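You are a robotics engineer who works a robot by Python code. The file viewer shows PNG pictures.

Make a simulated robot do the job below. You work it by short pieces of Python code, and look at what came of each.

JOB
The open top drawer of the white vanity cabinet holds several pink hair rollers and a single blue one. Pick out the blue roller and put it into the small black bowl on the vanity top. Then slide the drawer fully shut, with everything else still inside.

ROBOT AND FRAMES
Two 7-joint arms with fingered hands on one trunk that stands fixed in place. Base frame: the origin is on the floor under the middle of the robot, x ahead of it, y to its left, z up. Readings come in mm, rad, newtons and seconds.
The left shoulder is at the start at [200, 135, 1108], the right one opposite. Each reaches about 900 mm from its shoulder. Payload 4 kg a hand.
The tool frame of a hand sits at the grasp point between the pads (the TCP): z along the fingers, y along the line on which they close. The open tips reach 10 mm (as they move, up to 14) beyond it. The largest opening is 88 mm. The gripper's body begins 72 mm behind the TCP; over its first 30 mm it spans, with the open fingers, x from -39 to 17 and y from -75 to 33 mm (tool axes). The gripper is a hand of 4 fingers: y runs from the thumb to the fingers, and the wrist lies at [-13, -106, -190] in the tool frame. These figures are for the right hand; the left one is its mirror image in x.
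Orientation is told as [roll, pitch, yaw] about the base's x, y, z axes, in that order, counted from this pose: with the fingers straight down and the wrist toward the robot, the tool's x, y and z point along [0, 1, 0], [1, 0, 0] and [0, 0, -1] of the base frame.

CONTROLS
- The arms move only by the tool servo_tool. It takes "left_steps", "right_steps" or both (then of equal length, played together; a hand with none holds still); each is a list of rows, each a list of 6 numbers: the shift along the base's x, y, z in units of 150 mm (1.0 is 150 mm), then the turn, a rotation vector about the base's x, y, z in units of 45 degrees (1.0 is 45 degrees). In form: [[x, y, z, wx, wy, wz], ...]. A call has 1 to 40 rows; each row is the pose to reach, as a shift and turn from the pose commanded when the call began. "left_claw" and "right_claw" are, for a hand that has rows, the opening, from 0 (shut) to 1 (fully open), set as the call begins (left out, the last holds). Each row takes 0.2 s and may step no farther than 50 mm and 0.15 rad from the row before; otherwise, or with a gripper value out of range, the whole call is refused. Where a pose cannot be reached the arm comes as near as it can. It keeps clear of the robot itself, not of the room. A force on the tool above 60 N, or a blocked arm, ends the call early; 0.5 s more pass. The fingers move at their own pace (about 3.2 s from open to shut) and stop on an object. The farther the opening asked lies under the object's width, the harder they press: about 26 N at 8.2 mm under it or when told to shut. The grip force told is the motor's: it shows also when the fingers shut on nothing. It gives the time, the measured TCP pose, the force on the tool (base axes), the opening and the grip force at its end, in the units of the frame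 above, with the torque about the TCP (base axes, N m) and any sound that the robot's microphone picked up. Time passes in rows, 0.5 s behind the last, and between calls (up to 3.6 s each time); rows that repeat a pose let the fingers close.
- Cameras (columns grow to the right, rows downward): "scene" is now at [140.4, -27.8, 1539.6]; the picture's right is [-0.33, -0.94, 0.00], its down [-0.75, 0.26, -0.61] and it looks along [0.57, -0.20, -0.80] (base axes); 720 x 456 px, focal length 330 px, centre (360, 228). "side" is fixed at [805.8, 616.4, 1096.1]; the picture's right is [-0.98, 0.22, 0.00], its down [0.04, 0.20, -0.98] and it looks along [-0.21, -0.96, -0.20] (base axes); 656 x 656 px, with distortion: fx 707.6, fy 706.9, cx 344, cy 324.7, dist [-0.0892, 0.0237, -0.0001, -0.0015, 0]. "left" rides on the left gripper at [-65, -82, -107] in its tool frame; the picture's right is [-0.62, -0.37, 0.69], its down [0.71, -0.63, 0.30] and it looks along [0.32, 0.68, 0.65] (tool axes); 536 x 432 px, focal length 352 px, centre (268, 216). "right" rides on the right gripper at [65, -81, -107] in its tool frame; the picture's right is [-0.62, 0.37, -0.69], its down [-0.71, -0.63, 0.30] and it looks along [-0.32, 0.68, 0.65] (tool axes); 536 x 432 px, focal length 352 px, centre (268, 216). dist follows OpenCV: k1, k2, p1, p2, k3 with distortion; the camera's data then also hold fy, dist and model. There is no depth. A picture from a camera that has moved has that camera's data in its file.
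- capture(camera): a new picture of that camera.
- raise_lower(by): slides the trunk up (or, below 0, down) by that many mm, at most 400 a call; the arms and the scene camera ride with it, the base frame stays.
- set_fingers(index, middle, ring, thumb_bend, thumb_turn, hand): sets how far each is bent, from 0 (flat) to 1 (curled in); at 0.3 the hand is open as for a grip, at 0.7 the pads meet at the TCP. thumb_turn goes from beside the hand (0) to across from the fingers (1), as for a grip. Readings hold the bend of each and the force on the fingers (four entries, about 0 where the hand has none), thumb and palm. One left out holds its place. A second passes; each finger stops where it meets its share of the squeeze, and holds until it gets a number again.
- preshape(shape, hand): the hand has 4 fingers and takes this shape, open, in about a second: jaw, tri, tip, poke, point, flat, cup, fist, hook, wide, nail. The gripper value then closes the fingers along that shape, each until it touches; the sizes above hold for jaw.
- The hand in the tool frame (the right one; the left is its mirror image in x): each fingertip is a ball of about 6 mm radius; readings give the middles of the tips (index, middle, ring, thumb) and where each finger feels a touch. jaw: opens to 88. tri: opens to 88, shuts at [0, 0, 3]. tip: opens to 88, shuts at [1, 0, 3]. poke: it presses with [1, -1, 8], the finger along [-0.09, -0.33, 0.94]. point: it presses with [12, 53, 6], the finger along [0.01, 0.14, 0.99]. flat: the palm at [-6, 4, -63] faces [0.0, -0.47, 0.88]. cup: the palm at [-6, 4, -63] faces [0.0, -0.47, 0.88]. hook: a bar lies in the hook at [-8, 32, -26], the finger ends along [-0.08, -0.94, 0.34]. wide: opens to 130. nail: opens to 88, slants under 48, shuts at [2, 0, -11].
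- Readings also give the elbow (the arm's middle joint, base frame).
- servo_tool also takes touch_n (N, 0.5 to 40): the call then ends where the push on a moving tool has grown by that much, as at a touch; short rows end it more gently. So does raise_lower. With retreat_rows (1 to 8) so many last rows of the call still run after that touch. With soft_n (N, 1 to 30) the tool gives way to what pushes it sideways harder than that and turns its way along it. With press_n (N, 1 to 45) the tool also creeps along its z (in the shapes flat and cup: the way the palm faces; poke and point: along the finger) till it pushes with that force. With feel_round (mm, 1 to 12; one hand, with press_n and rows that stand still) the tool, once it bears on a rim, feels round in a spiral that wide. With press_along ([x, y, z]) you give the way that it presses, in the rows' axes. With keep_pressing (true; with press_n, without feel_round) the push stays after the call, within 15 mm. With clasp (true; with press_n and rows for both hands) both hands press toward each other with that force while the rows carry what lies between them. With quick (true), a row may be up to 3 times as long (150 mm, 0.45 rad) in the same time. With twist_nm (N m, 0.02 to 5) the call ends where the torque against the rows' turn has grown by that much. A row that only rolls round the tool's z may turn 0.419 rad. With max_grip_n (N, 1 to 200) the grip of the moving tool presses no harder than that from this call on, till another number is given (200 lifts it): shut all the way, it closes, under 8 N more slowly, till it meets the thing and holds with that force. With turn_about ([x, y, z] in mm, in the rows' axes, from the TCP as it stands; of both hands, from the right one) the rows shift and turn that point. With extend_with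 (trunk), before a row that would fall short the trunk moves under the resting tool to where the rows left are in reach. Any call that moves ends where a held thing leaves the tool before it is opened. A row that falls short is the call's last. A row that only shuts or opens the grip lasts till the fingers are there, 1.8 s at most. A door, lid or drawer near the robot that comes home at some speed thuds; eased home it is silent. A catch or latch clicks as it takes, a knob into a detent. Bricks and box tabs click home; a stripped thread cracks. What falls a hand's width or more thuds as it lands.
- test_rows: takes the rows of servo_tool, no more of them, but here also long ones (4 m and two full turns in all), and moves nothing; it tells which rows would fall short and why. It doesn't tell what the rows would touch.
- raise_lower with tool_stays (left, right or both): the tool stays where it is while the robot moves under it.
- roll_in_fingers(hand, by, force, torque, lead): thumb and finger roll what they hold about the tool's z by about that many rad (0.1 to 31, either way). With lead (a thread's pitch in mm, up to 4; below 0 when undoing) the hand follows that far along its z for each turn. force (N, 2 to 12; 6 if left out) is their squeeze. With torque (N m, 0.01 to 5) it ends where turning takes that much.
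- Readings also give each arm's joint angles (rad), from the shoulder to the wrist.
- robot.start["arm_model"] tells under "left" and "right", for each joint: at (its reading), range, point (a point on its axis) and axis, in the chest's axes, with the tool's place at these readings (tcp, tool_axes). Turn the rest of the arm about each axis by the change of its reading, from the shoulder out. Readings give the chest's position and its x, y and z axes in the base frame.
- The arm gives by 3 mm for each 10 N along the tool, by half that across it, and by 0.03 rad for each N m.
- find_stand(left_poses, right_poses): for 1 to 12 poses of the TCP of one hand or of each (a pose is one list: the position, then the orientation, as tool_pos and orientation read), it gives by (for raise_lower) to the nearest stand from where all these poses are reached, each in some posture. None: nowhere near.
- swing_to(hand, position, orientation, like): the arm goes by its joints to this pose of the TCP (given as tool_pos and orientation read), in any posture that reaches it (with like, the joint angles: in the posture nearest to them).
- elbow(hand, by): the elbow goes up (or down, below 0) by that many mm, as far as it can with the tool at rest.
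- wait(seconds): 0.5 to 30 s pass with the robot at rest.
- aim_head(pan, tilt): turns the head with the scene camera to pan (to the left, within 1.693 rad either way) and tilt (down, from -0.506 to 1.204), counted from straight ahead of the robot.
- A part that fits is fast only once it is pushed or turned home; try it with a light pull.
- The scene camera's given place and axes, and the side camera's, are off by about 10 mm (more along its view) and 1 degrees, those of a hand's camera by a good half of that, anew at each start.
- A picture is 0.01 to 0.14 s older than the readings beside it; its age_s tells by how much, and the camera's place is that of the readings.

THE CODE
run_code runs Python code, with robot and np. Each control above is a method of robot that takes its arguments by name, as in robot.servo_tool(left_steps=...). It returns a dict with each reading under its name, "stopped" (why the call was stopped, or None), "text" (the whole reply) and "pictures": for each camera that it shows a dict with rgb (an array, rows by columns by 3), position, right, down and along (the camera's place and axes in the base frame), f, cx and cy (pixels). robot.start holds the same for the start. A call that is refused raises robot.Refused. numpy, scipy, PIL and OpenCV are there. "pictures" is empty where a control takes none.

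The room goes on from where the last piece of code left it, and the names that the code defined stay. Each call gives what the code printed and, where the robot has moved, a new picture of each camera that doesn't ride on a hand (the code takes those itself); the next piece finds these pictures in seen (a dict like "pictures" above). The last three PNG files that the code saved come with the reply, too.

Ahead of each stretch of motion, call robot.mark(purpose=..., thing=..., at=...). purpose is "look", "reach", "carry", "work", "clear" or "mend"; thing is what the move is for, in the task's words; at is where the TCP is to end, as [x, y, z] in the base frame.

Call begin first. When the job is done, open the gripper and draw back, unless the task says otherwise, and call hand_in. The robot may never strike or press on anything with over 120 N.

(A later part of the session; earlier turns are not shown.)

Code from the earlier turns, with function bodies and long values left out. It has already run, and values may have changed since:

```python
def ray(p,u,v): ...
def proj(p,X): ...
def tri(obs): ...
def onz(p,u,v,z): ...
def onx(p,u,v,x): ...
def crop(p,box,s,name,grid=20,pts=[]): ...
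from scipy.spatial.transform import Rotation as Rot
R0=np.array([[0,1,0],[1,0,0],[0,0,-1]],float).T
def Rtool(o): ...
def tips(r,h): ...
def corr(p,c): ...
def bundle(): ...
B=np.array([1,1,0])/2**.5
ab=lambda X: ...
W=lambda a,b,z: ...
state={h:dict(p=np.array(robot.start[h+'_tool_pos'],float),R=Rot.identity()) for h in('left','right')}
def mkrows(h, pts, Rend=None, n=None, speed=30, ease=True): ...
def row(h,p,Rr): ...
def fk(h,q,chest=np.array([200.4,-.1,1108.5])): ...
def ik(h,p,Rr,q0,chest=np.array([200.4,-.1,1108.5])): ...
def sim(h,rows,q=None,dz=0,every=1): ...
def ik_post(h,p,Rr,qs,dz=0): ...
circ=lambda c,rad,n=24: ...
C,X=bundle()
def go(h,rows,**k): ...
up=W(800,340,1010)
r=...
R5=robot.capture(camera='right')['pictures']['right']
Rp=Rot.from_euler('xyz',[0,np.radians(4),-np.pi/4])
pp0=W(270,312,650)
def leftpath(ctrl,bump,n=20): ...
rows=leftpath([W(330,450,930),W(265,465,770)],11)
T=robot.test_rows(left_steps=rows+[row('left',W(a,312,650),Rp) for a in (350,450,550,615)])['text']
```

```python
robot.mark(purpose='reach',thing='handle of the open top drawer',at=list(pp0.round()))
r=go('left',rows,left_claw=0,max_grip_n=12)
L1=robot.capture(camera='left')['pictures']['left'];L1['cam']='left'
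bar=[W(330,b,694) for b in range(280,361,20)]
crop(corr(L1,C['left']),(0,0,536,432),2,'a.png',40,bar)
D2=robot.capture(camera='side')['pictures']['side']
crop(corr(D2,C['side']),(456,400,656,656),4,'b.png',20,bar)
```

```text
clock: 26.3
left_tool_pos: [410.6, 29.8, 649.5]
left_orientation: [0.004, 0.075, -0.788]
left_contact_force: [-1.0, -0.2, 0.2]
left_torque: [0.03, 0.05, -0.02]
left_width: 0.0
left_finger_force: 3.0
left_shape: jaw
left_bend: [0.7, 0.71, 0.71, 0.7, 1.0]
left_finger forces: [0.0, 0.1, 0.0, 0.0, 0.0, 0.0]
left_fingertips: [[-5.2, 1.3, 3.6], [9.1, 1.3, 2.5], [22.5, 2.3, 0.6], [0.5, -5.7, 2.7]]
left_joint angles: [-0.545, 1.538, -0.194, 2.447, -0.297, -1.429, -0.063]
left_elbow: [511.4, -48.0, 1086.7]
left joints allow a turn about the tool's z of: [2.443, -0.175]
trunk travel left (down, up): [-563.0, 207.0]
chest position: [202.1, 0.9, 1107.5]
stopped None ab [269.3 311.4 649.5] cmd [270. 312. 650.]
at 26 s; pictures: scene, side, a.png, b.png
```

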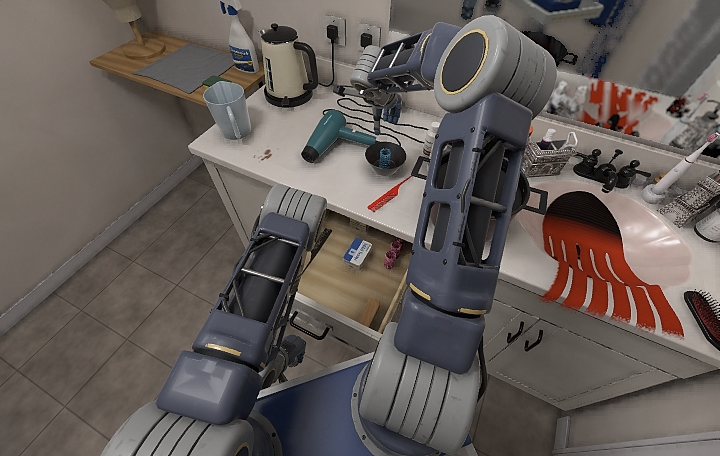

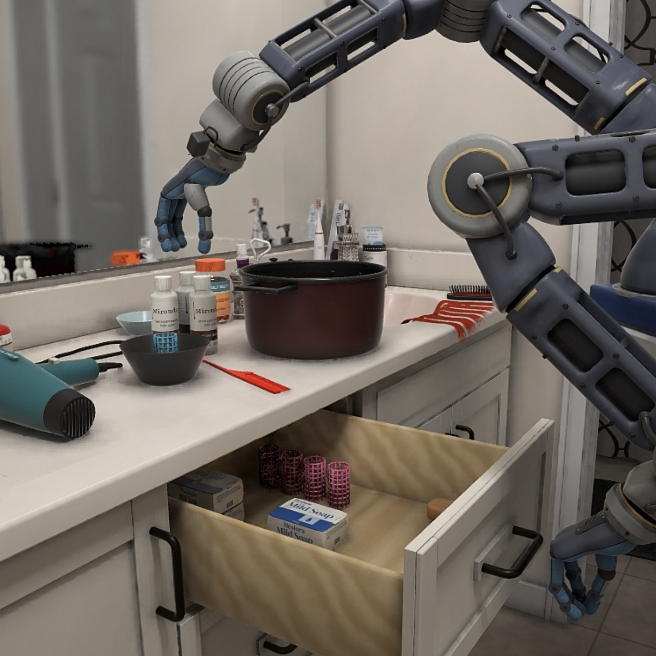

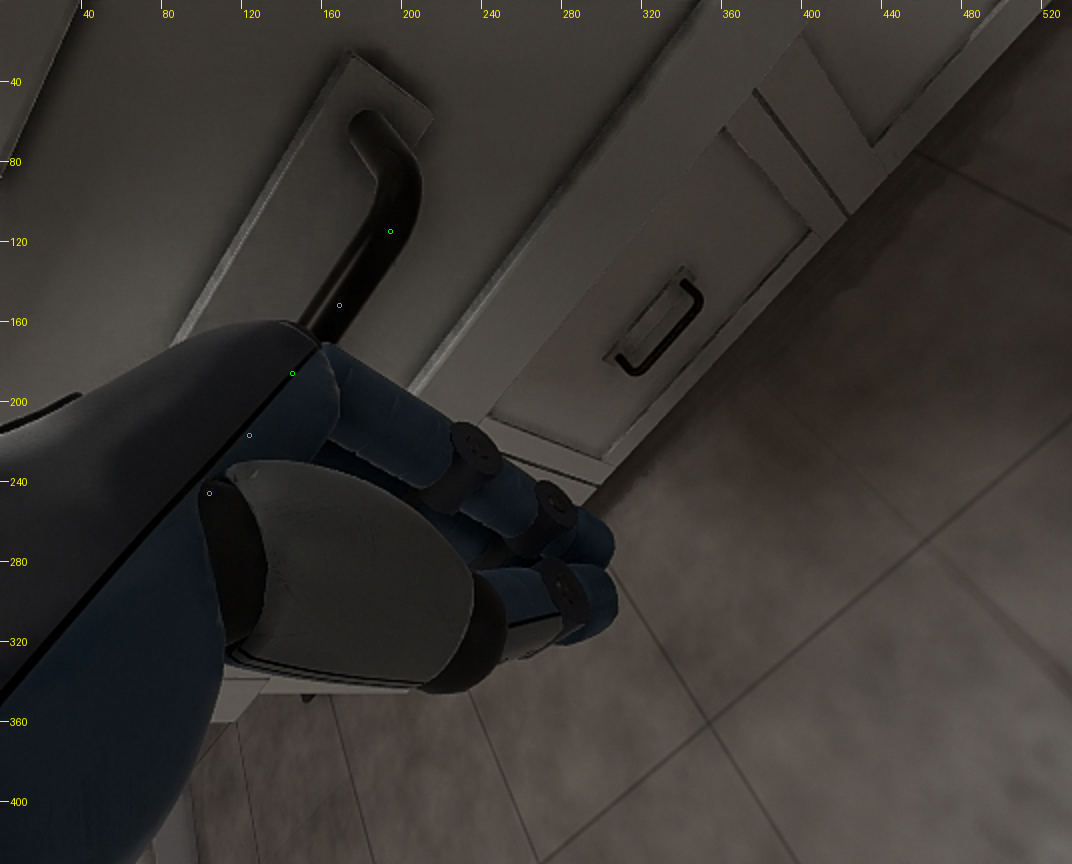

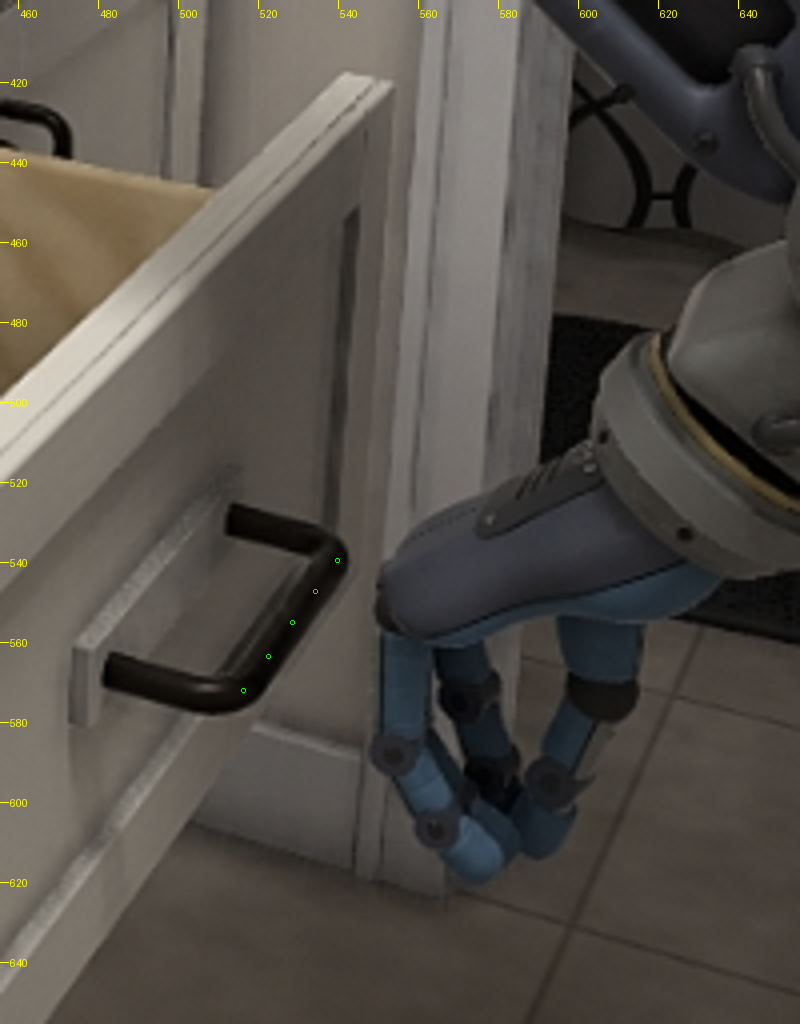

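```python
D2c=corr(D2,C['side'])
def onb(p,u,v,b):
    o,d=ray(p,u,v);return ab(o+d*(b-o@B)/(d@B))
print('ring back',onb(D2c,551,570,333),'knuckle',onb(D2c,550,550,326))
v=np.array([5,9,10,9,9,11,14,17,19,20,20,20,20,20,20,19,17,15,12,9,6,4.])
aa=270+np.cumsum(v)*(570-270)/v.sum()
rows=[row('left',W(a,312,648),Rp) for a in aa]
T=robot.test_rows(left_steps=rows+[row('left',W(615,312,648),Rp)])['text'];print(T)
if T.startswith('every'):
    robot.mark(purpose='work',thing='top drawer, slide it shut',at=list(W(598,312,648).round()))
    r=go('left',rows)
    L2=robot.capture(camera='left')['pictures']['left']
    crop(corr(L2,C['left']),(0,0,536,432),2,'a.png',40)
```

```text
ring back [301.  333.  691.5] knuckle [305.6 326.  710.4]
every row is in reach
left fingertips at the last pose, as now bent (base frame): [[652.0, -219.0, 645.0], [661.0, -209.0, 645.0], [672.0, -200.0, 648.0], [651.0, -211.0, 645.0]]
clock: 31.1
left_tool_pos: [622.7, -182.8, 647.5]
left_orientation: [0.0, 0.071, -0.783]
left_contact_force: [-1.7, 3.0, 0.2]
left_torque: [-0.12, -0.1, 0.06]
left_width: 0.0
left_finger_force: 2.8
left_shape: jaw
left_bend: [0.71, 0.71, 0.71, 0.7, 1.0]
left_finger forces: [0.0, 3.2, 0.0, 0.0, 0.0, 0.1]
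left_fingertips: [[-5.7, 3.0, 3.4], [9.1, 1.3, 2.5], [22.5, 2.3, 0.6], [0.3, -5.8, 2.7]]
left_touch: [-, [9.0, 33.9, -50.2], -, -]
left_joint angles: [-0.634, 1.333, -0.056, 1.676, -0.304, -0.459, 0.166]
left_elbow: [488.1, -76.3, 1158.9]
left joints allow a turn about the tool's z of: [0.349, -0.698]
trunk travel left (down, up): [-563.0, 207.0]
chest position: [202.2, 0.8, 1107.4]
stopped None ab [569.6 311.1 647.5] cmd [570. 312. 648.]
at 31 s; pictures: scene, side, a.png
```

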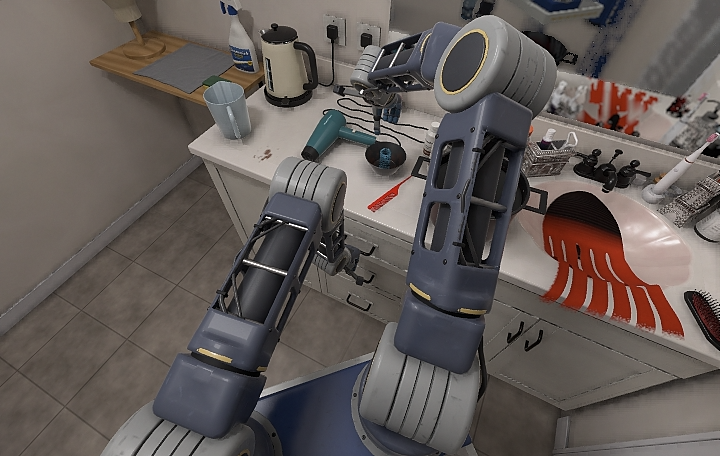

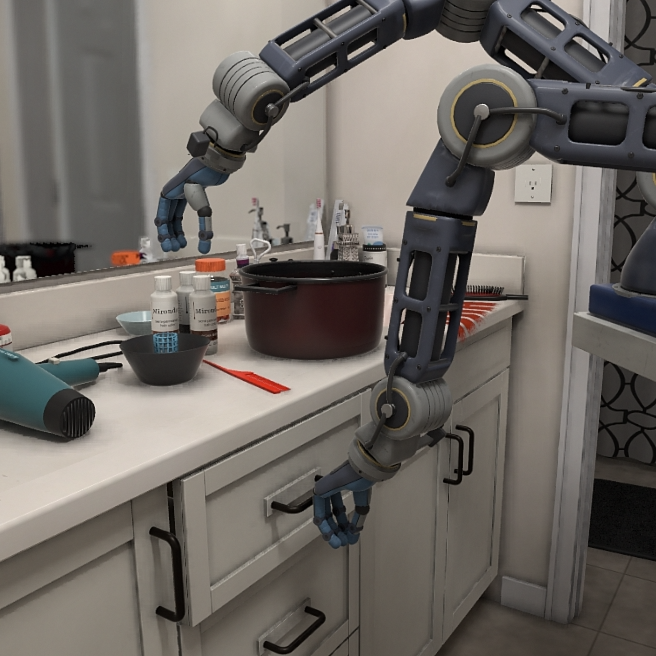

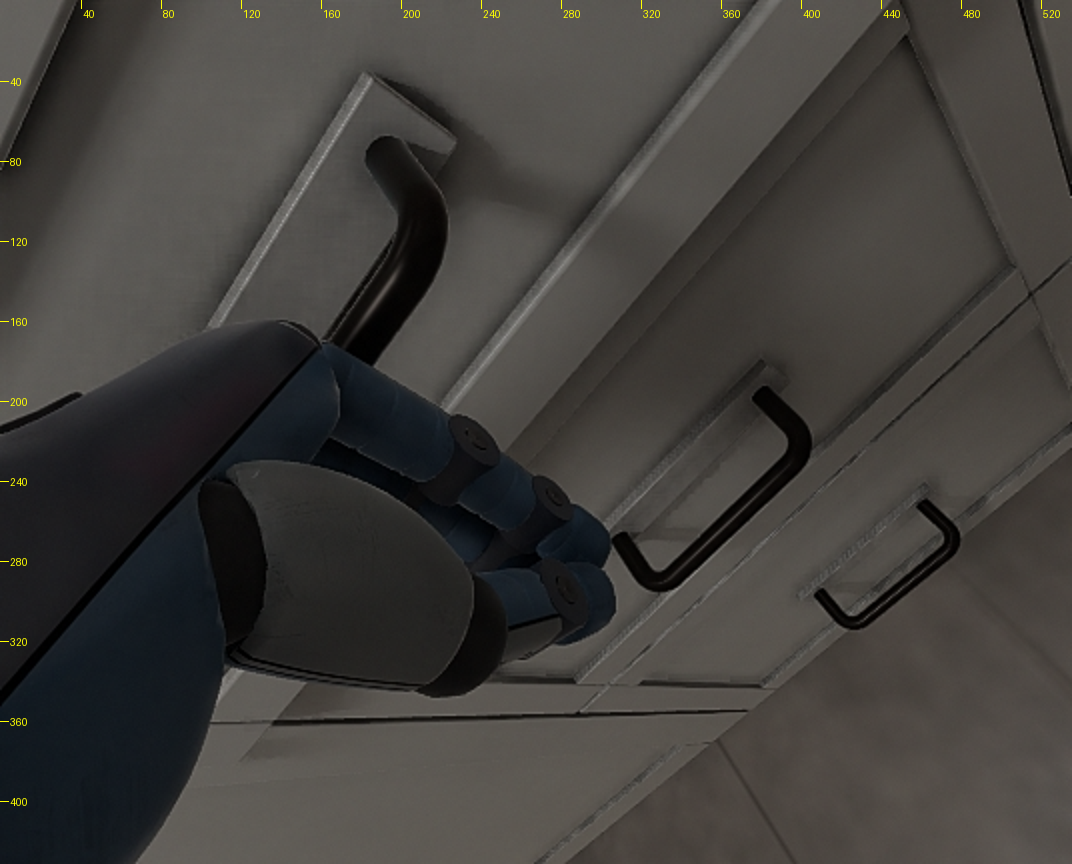

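```python
rows=[row('left',W(a,312,648),Rp) for a in [574,578,582,585,587.5,590,592.5,595,597.5,600]]
r=go('left',rows,touch_n=9)
L3=robot.capture(camera='left')['pictures']['left']
crop(corr(L3,C['left']),(0,0,536,432),2,'a.png',40)
D3=robot.capture(camera='side')['pictures']['side']
crop(corr(D3,C['side']),(110,370,420,656),4,'b.png',20)
```

```text
clock: 33.5
left_tool_pos: [637.3, -196.3, 647.8]
left_orientation: [0.003, 0.064, -0.785]
left_contact_force: [-1.4, 1.0, -0.8]
left_torque: [-0.12, -0.1, -0.02]
left_width: 0.0
left_finger_force: 2.3
left_shape: jaw
left_bend: [0.7, 0.71, 0.71, 0.7, 1.0]
left_finger forces: [0.1, 2.4, 0.0, 0.0, 0.0, 0.0]
left_fingertips: [[-5.7, 3.0, 3.4], [9.1, 1.3, 2.5], [22.5, 2.3, 0.6], [0.6, -4.9, 1.8]]
left_touch: [-, [8.6, 33.7, -48.9], -, -]
left_joint angles: [-0.63, 1.349, -0.042, 1.6, -0.311, -0.405, 0.173]
left_elbow: [492.7, -75.5, 1151.8]
left joints allow a turn about the tool's z of: [0.349, -0.698]
trunk travel left (down, up): [-563.0, 207.0]
chest position: [202.2, 0.7, 1107.4]
heard: thud
stopped in row 9 (left hand): the force on the tool changed by as much as was asked; the commanded pose now lies on the row's line, as far along as the tool got
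stopped stopped in row 9 (left hand): the force on the tool changed by as much as was asked; the commanded pose now lies on the row's line, as far along as the tool got ab [589.4 311.8 647.8] cmd [589.4 311.8 647.8]
at 33 s; pictures: scene, side, a.png, b.png
```

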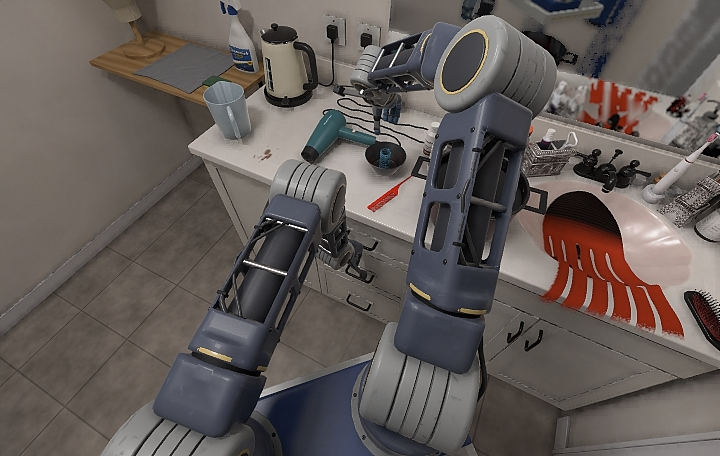

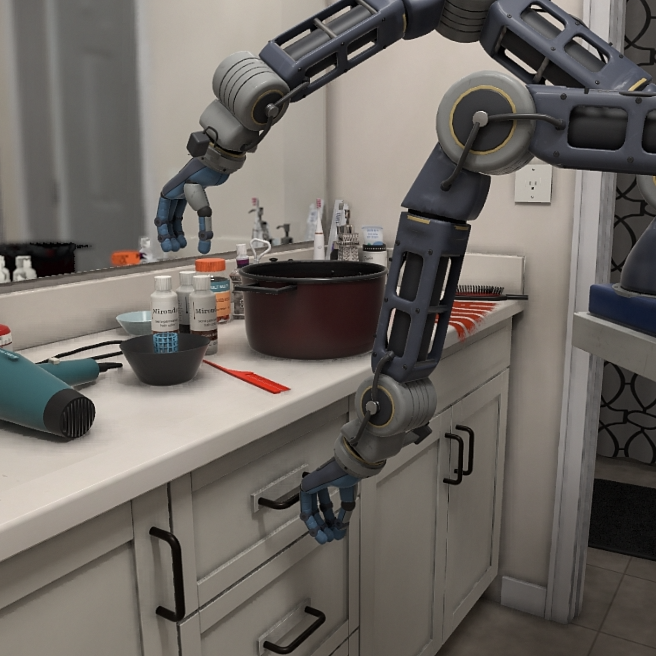

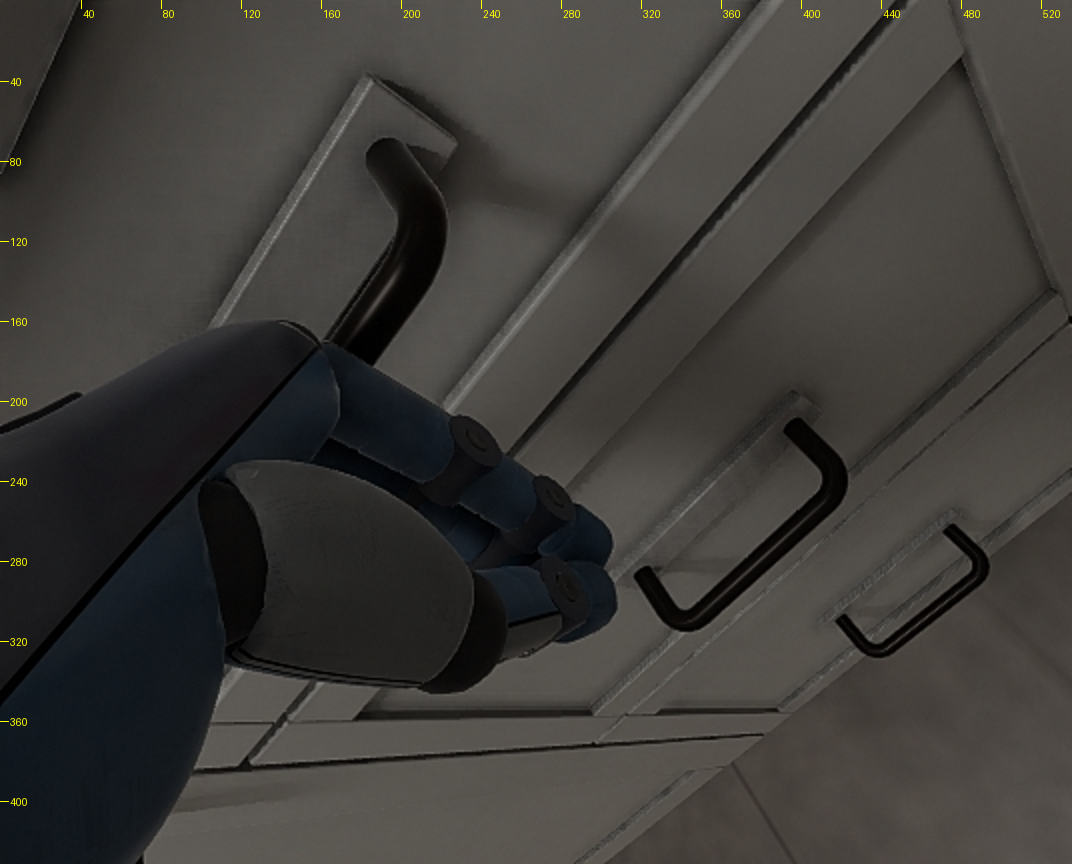

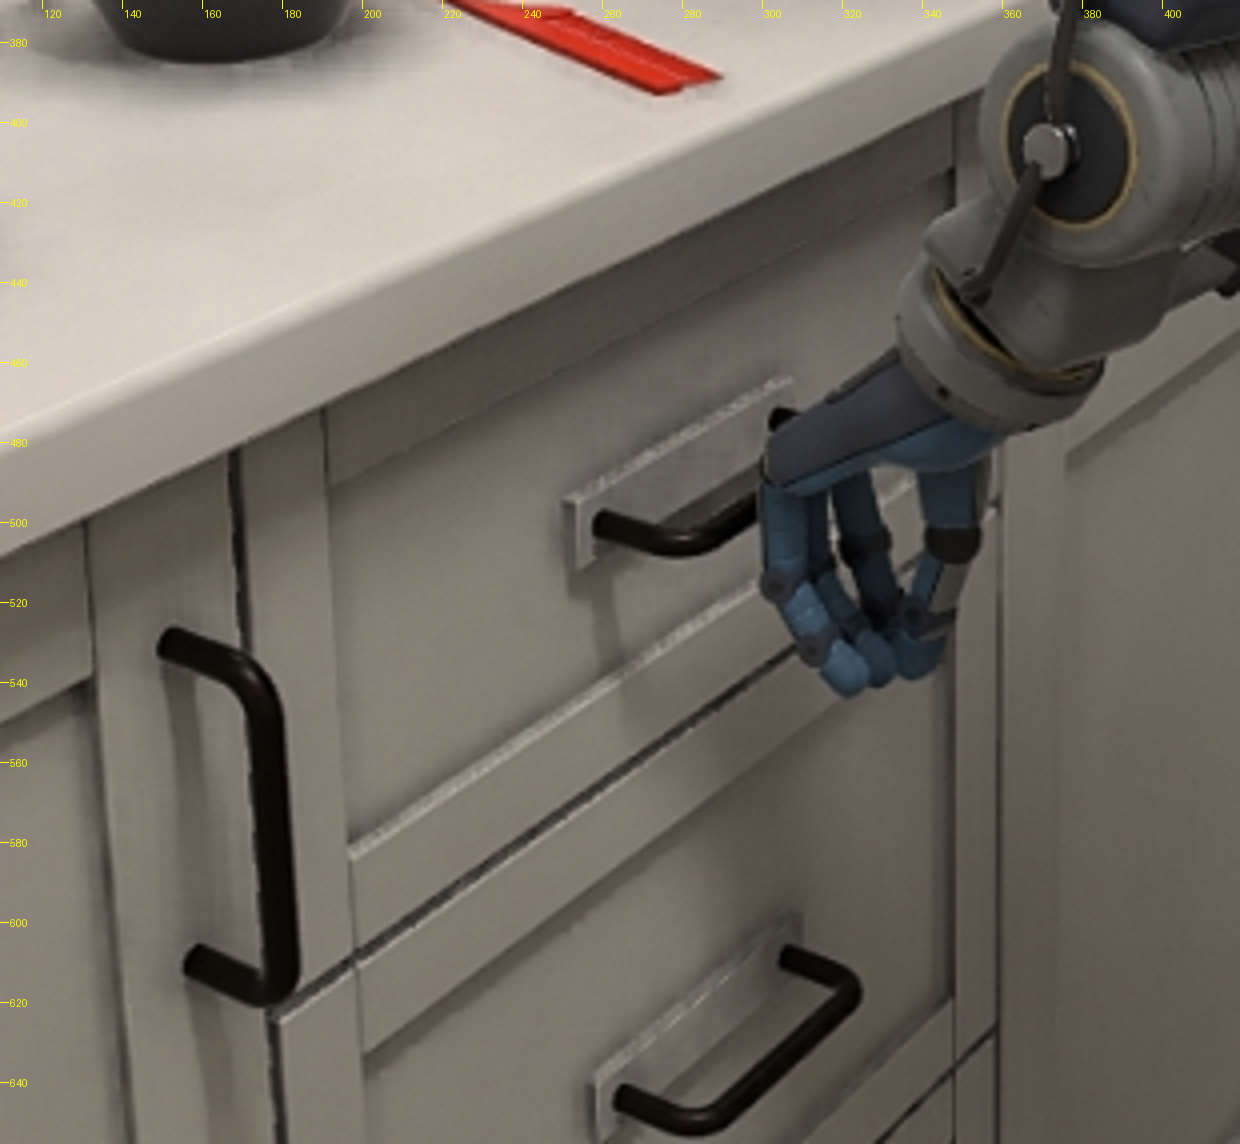

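```python
back=W(455,318,700)
rows=mkrows('left',[W(520,312,652),back],n=8)
T=robot.test_rows(left_steps=rows)['text'];print(T)
robot.mark(purpose='clear',thing='shut top drawer',at=list(back.round()))
r=go('left',rows,left_claw=.6)
L4=robot.capture(camera='left')['pictures']['left']
crop(corr(L4,C['left']),(0,0,536,432),2,'a.png',40)
D4=robot.capture(camera='side')['pictures']['side']
crop(corr(D4,C['side']),(110,300,420,656),3,'b.png',20)
R6=robot.capture(camera='right')['pictures']['right']
crop(corr(R6,C['right']),(0,0,536,432),2,'c.png',40)
```

```text
every row is in reach
left fingertips at the last pose, as now bent (base frame): [[545.0, -103.0, 697.0], [553.0, -92.0, 697.0], [564.0, -83.0, 700.0], [543.0, -94.0, 698.0]]
clock: 35.4
left_tool_pos: [546.5, -98.7, 699.7]
left_orientation: [0.001, 0.069, -0.784]
left_contact_force: [0.5, -0.3, -0.4]
left_torque: [-0.03, 0.03, 0.01]
left_width: 52.6
left_finger_force: 0.1
left_shape: jaw
left_bend: [0.46, 0.46, 0.46, 0.46, 1.0]
left_finger forces: [0.0, 0.0, 0.0, 0.0, 0.1, 0.0]
left_fingertips: [[-4.6, 32.3, 3.1], [9.9, 31.6, 4.3], [23.1, 31.5, -0.1], [1.6, -33.1, 3.2]]
left_joint angles: [-0.609, 1.162, -0.108, 2.149, -0.288, -0.764, 0.082]
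left_elbow: [485.1, -58.3, 1218.9]
left joints allow a turn about the tool's z of: [3.665, -0.873]
trunk travel left (down, up): [-563.0, 207.0]
chest position: [202.1, 0.8, 1107.4]
stopped None ab [456.2 316.6 699.7] cmd [455. 318. 700.]
at 35 s; pictures: scene, side, a.png, b.png, c.png
```

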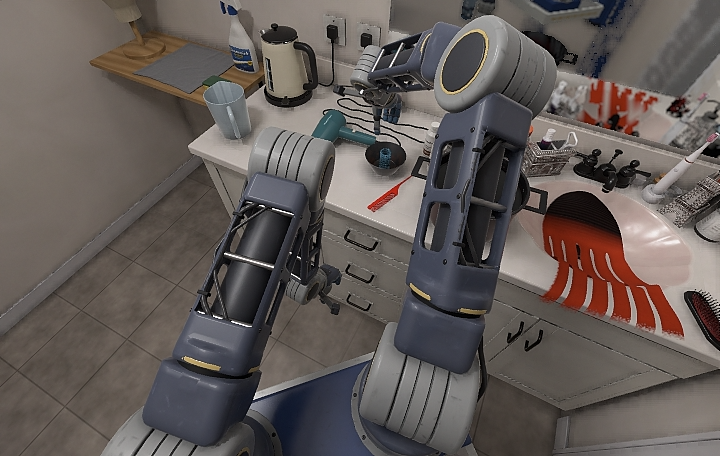

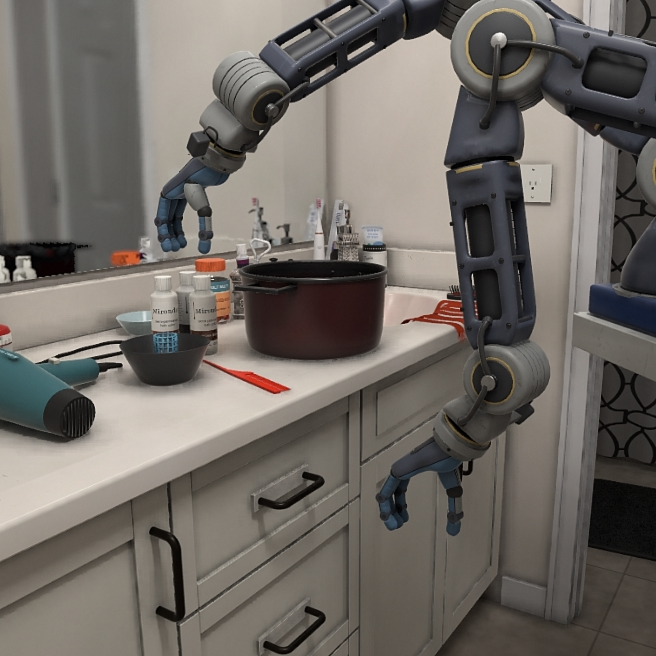

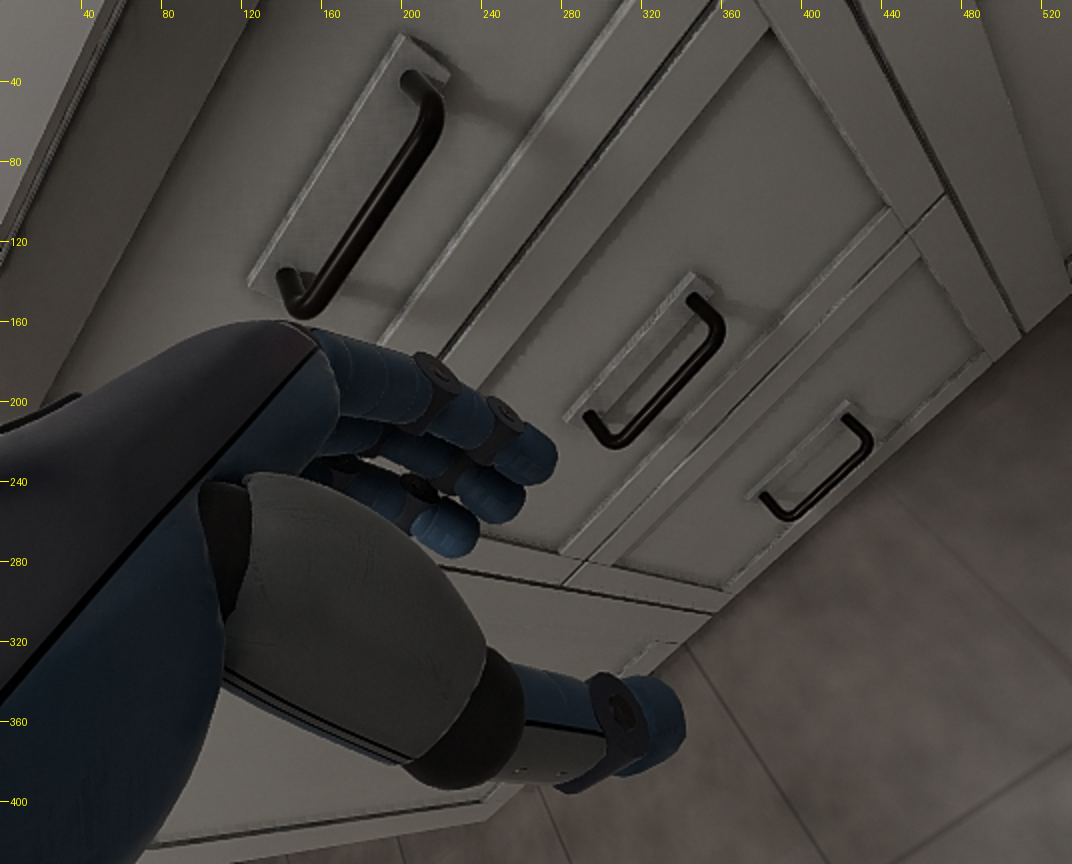

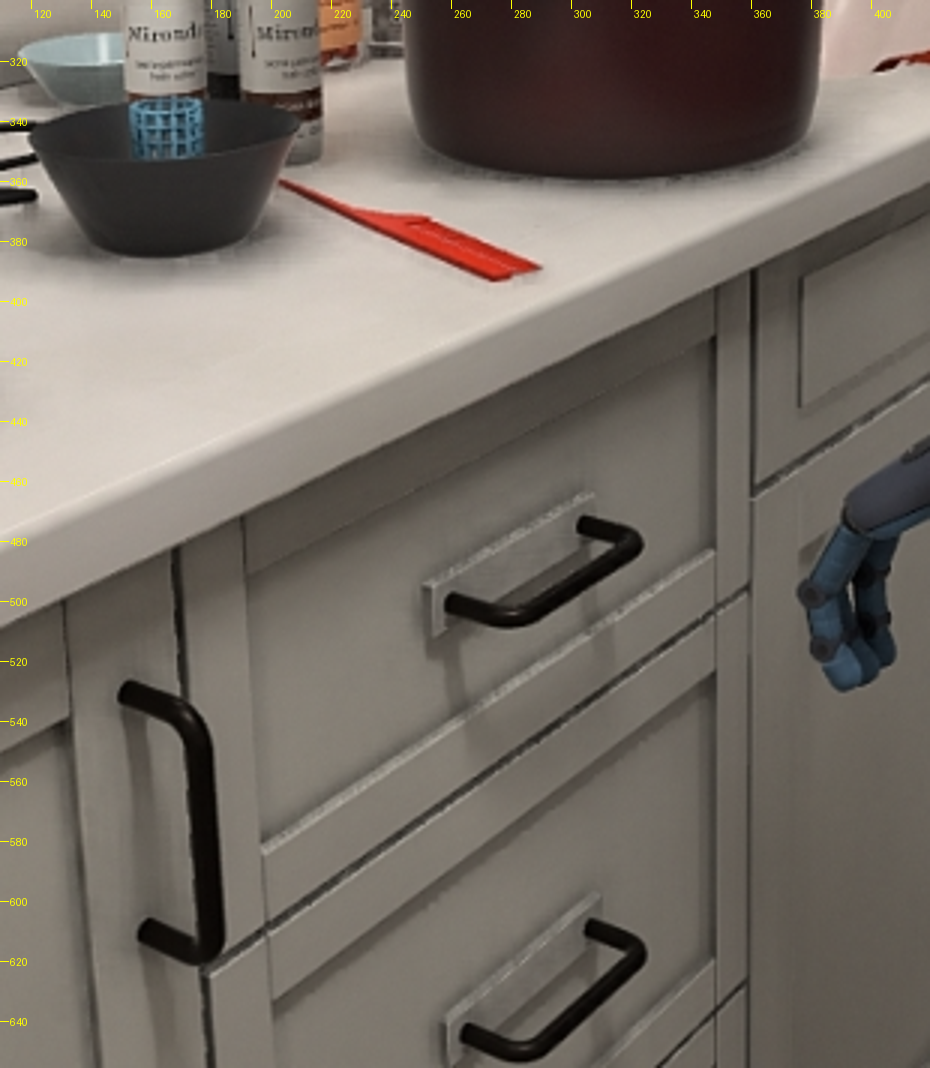

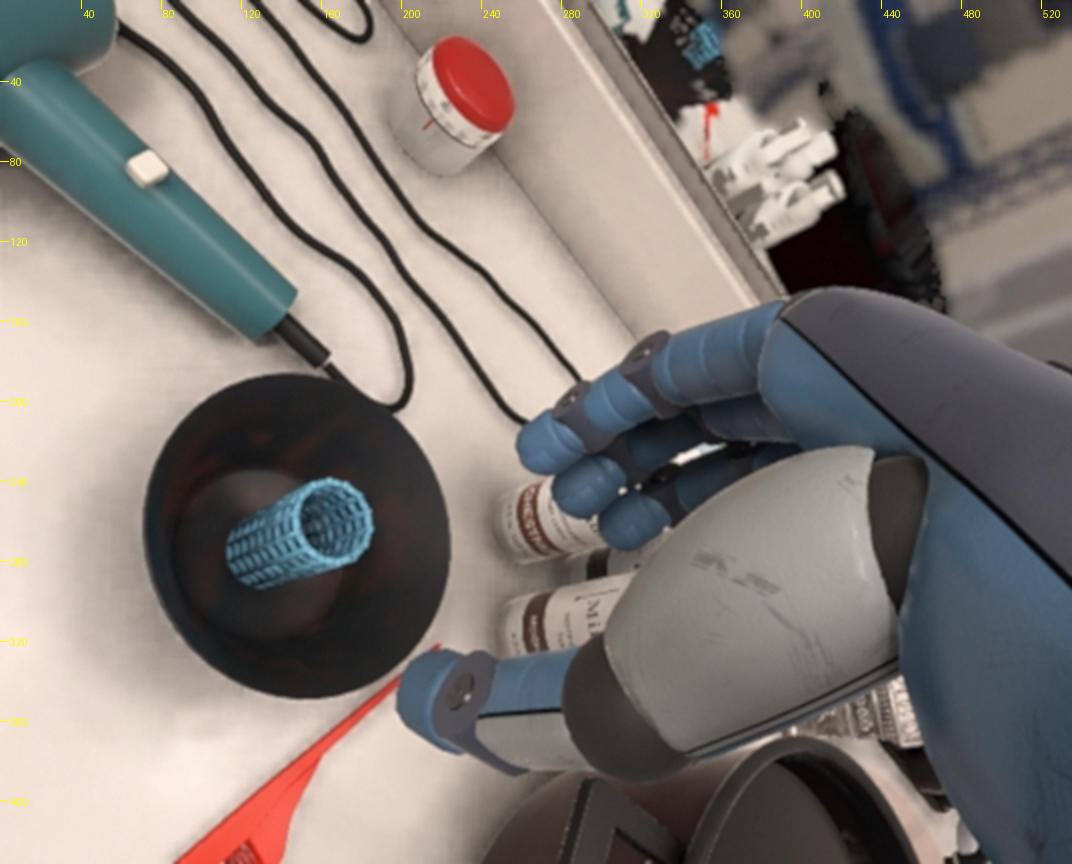

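Request:
hand_in()

```text
Handed in.
```

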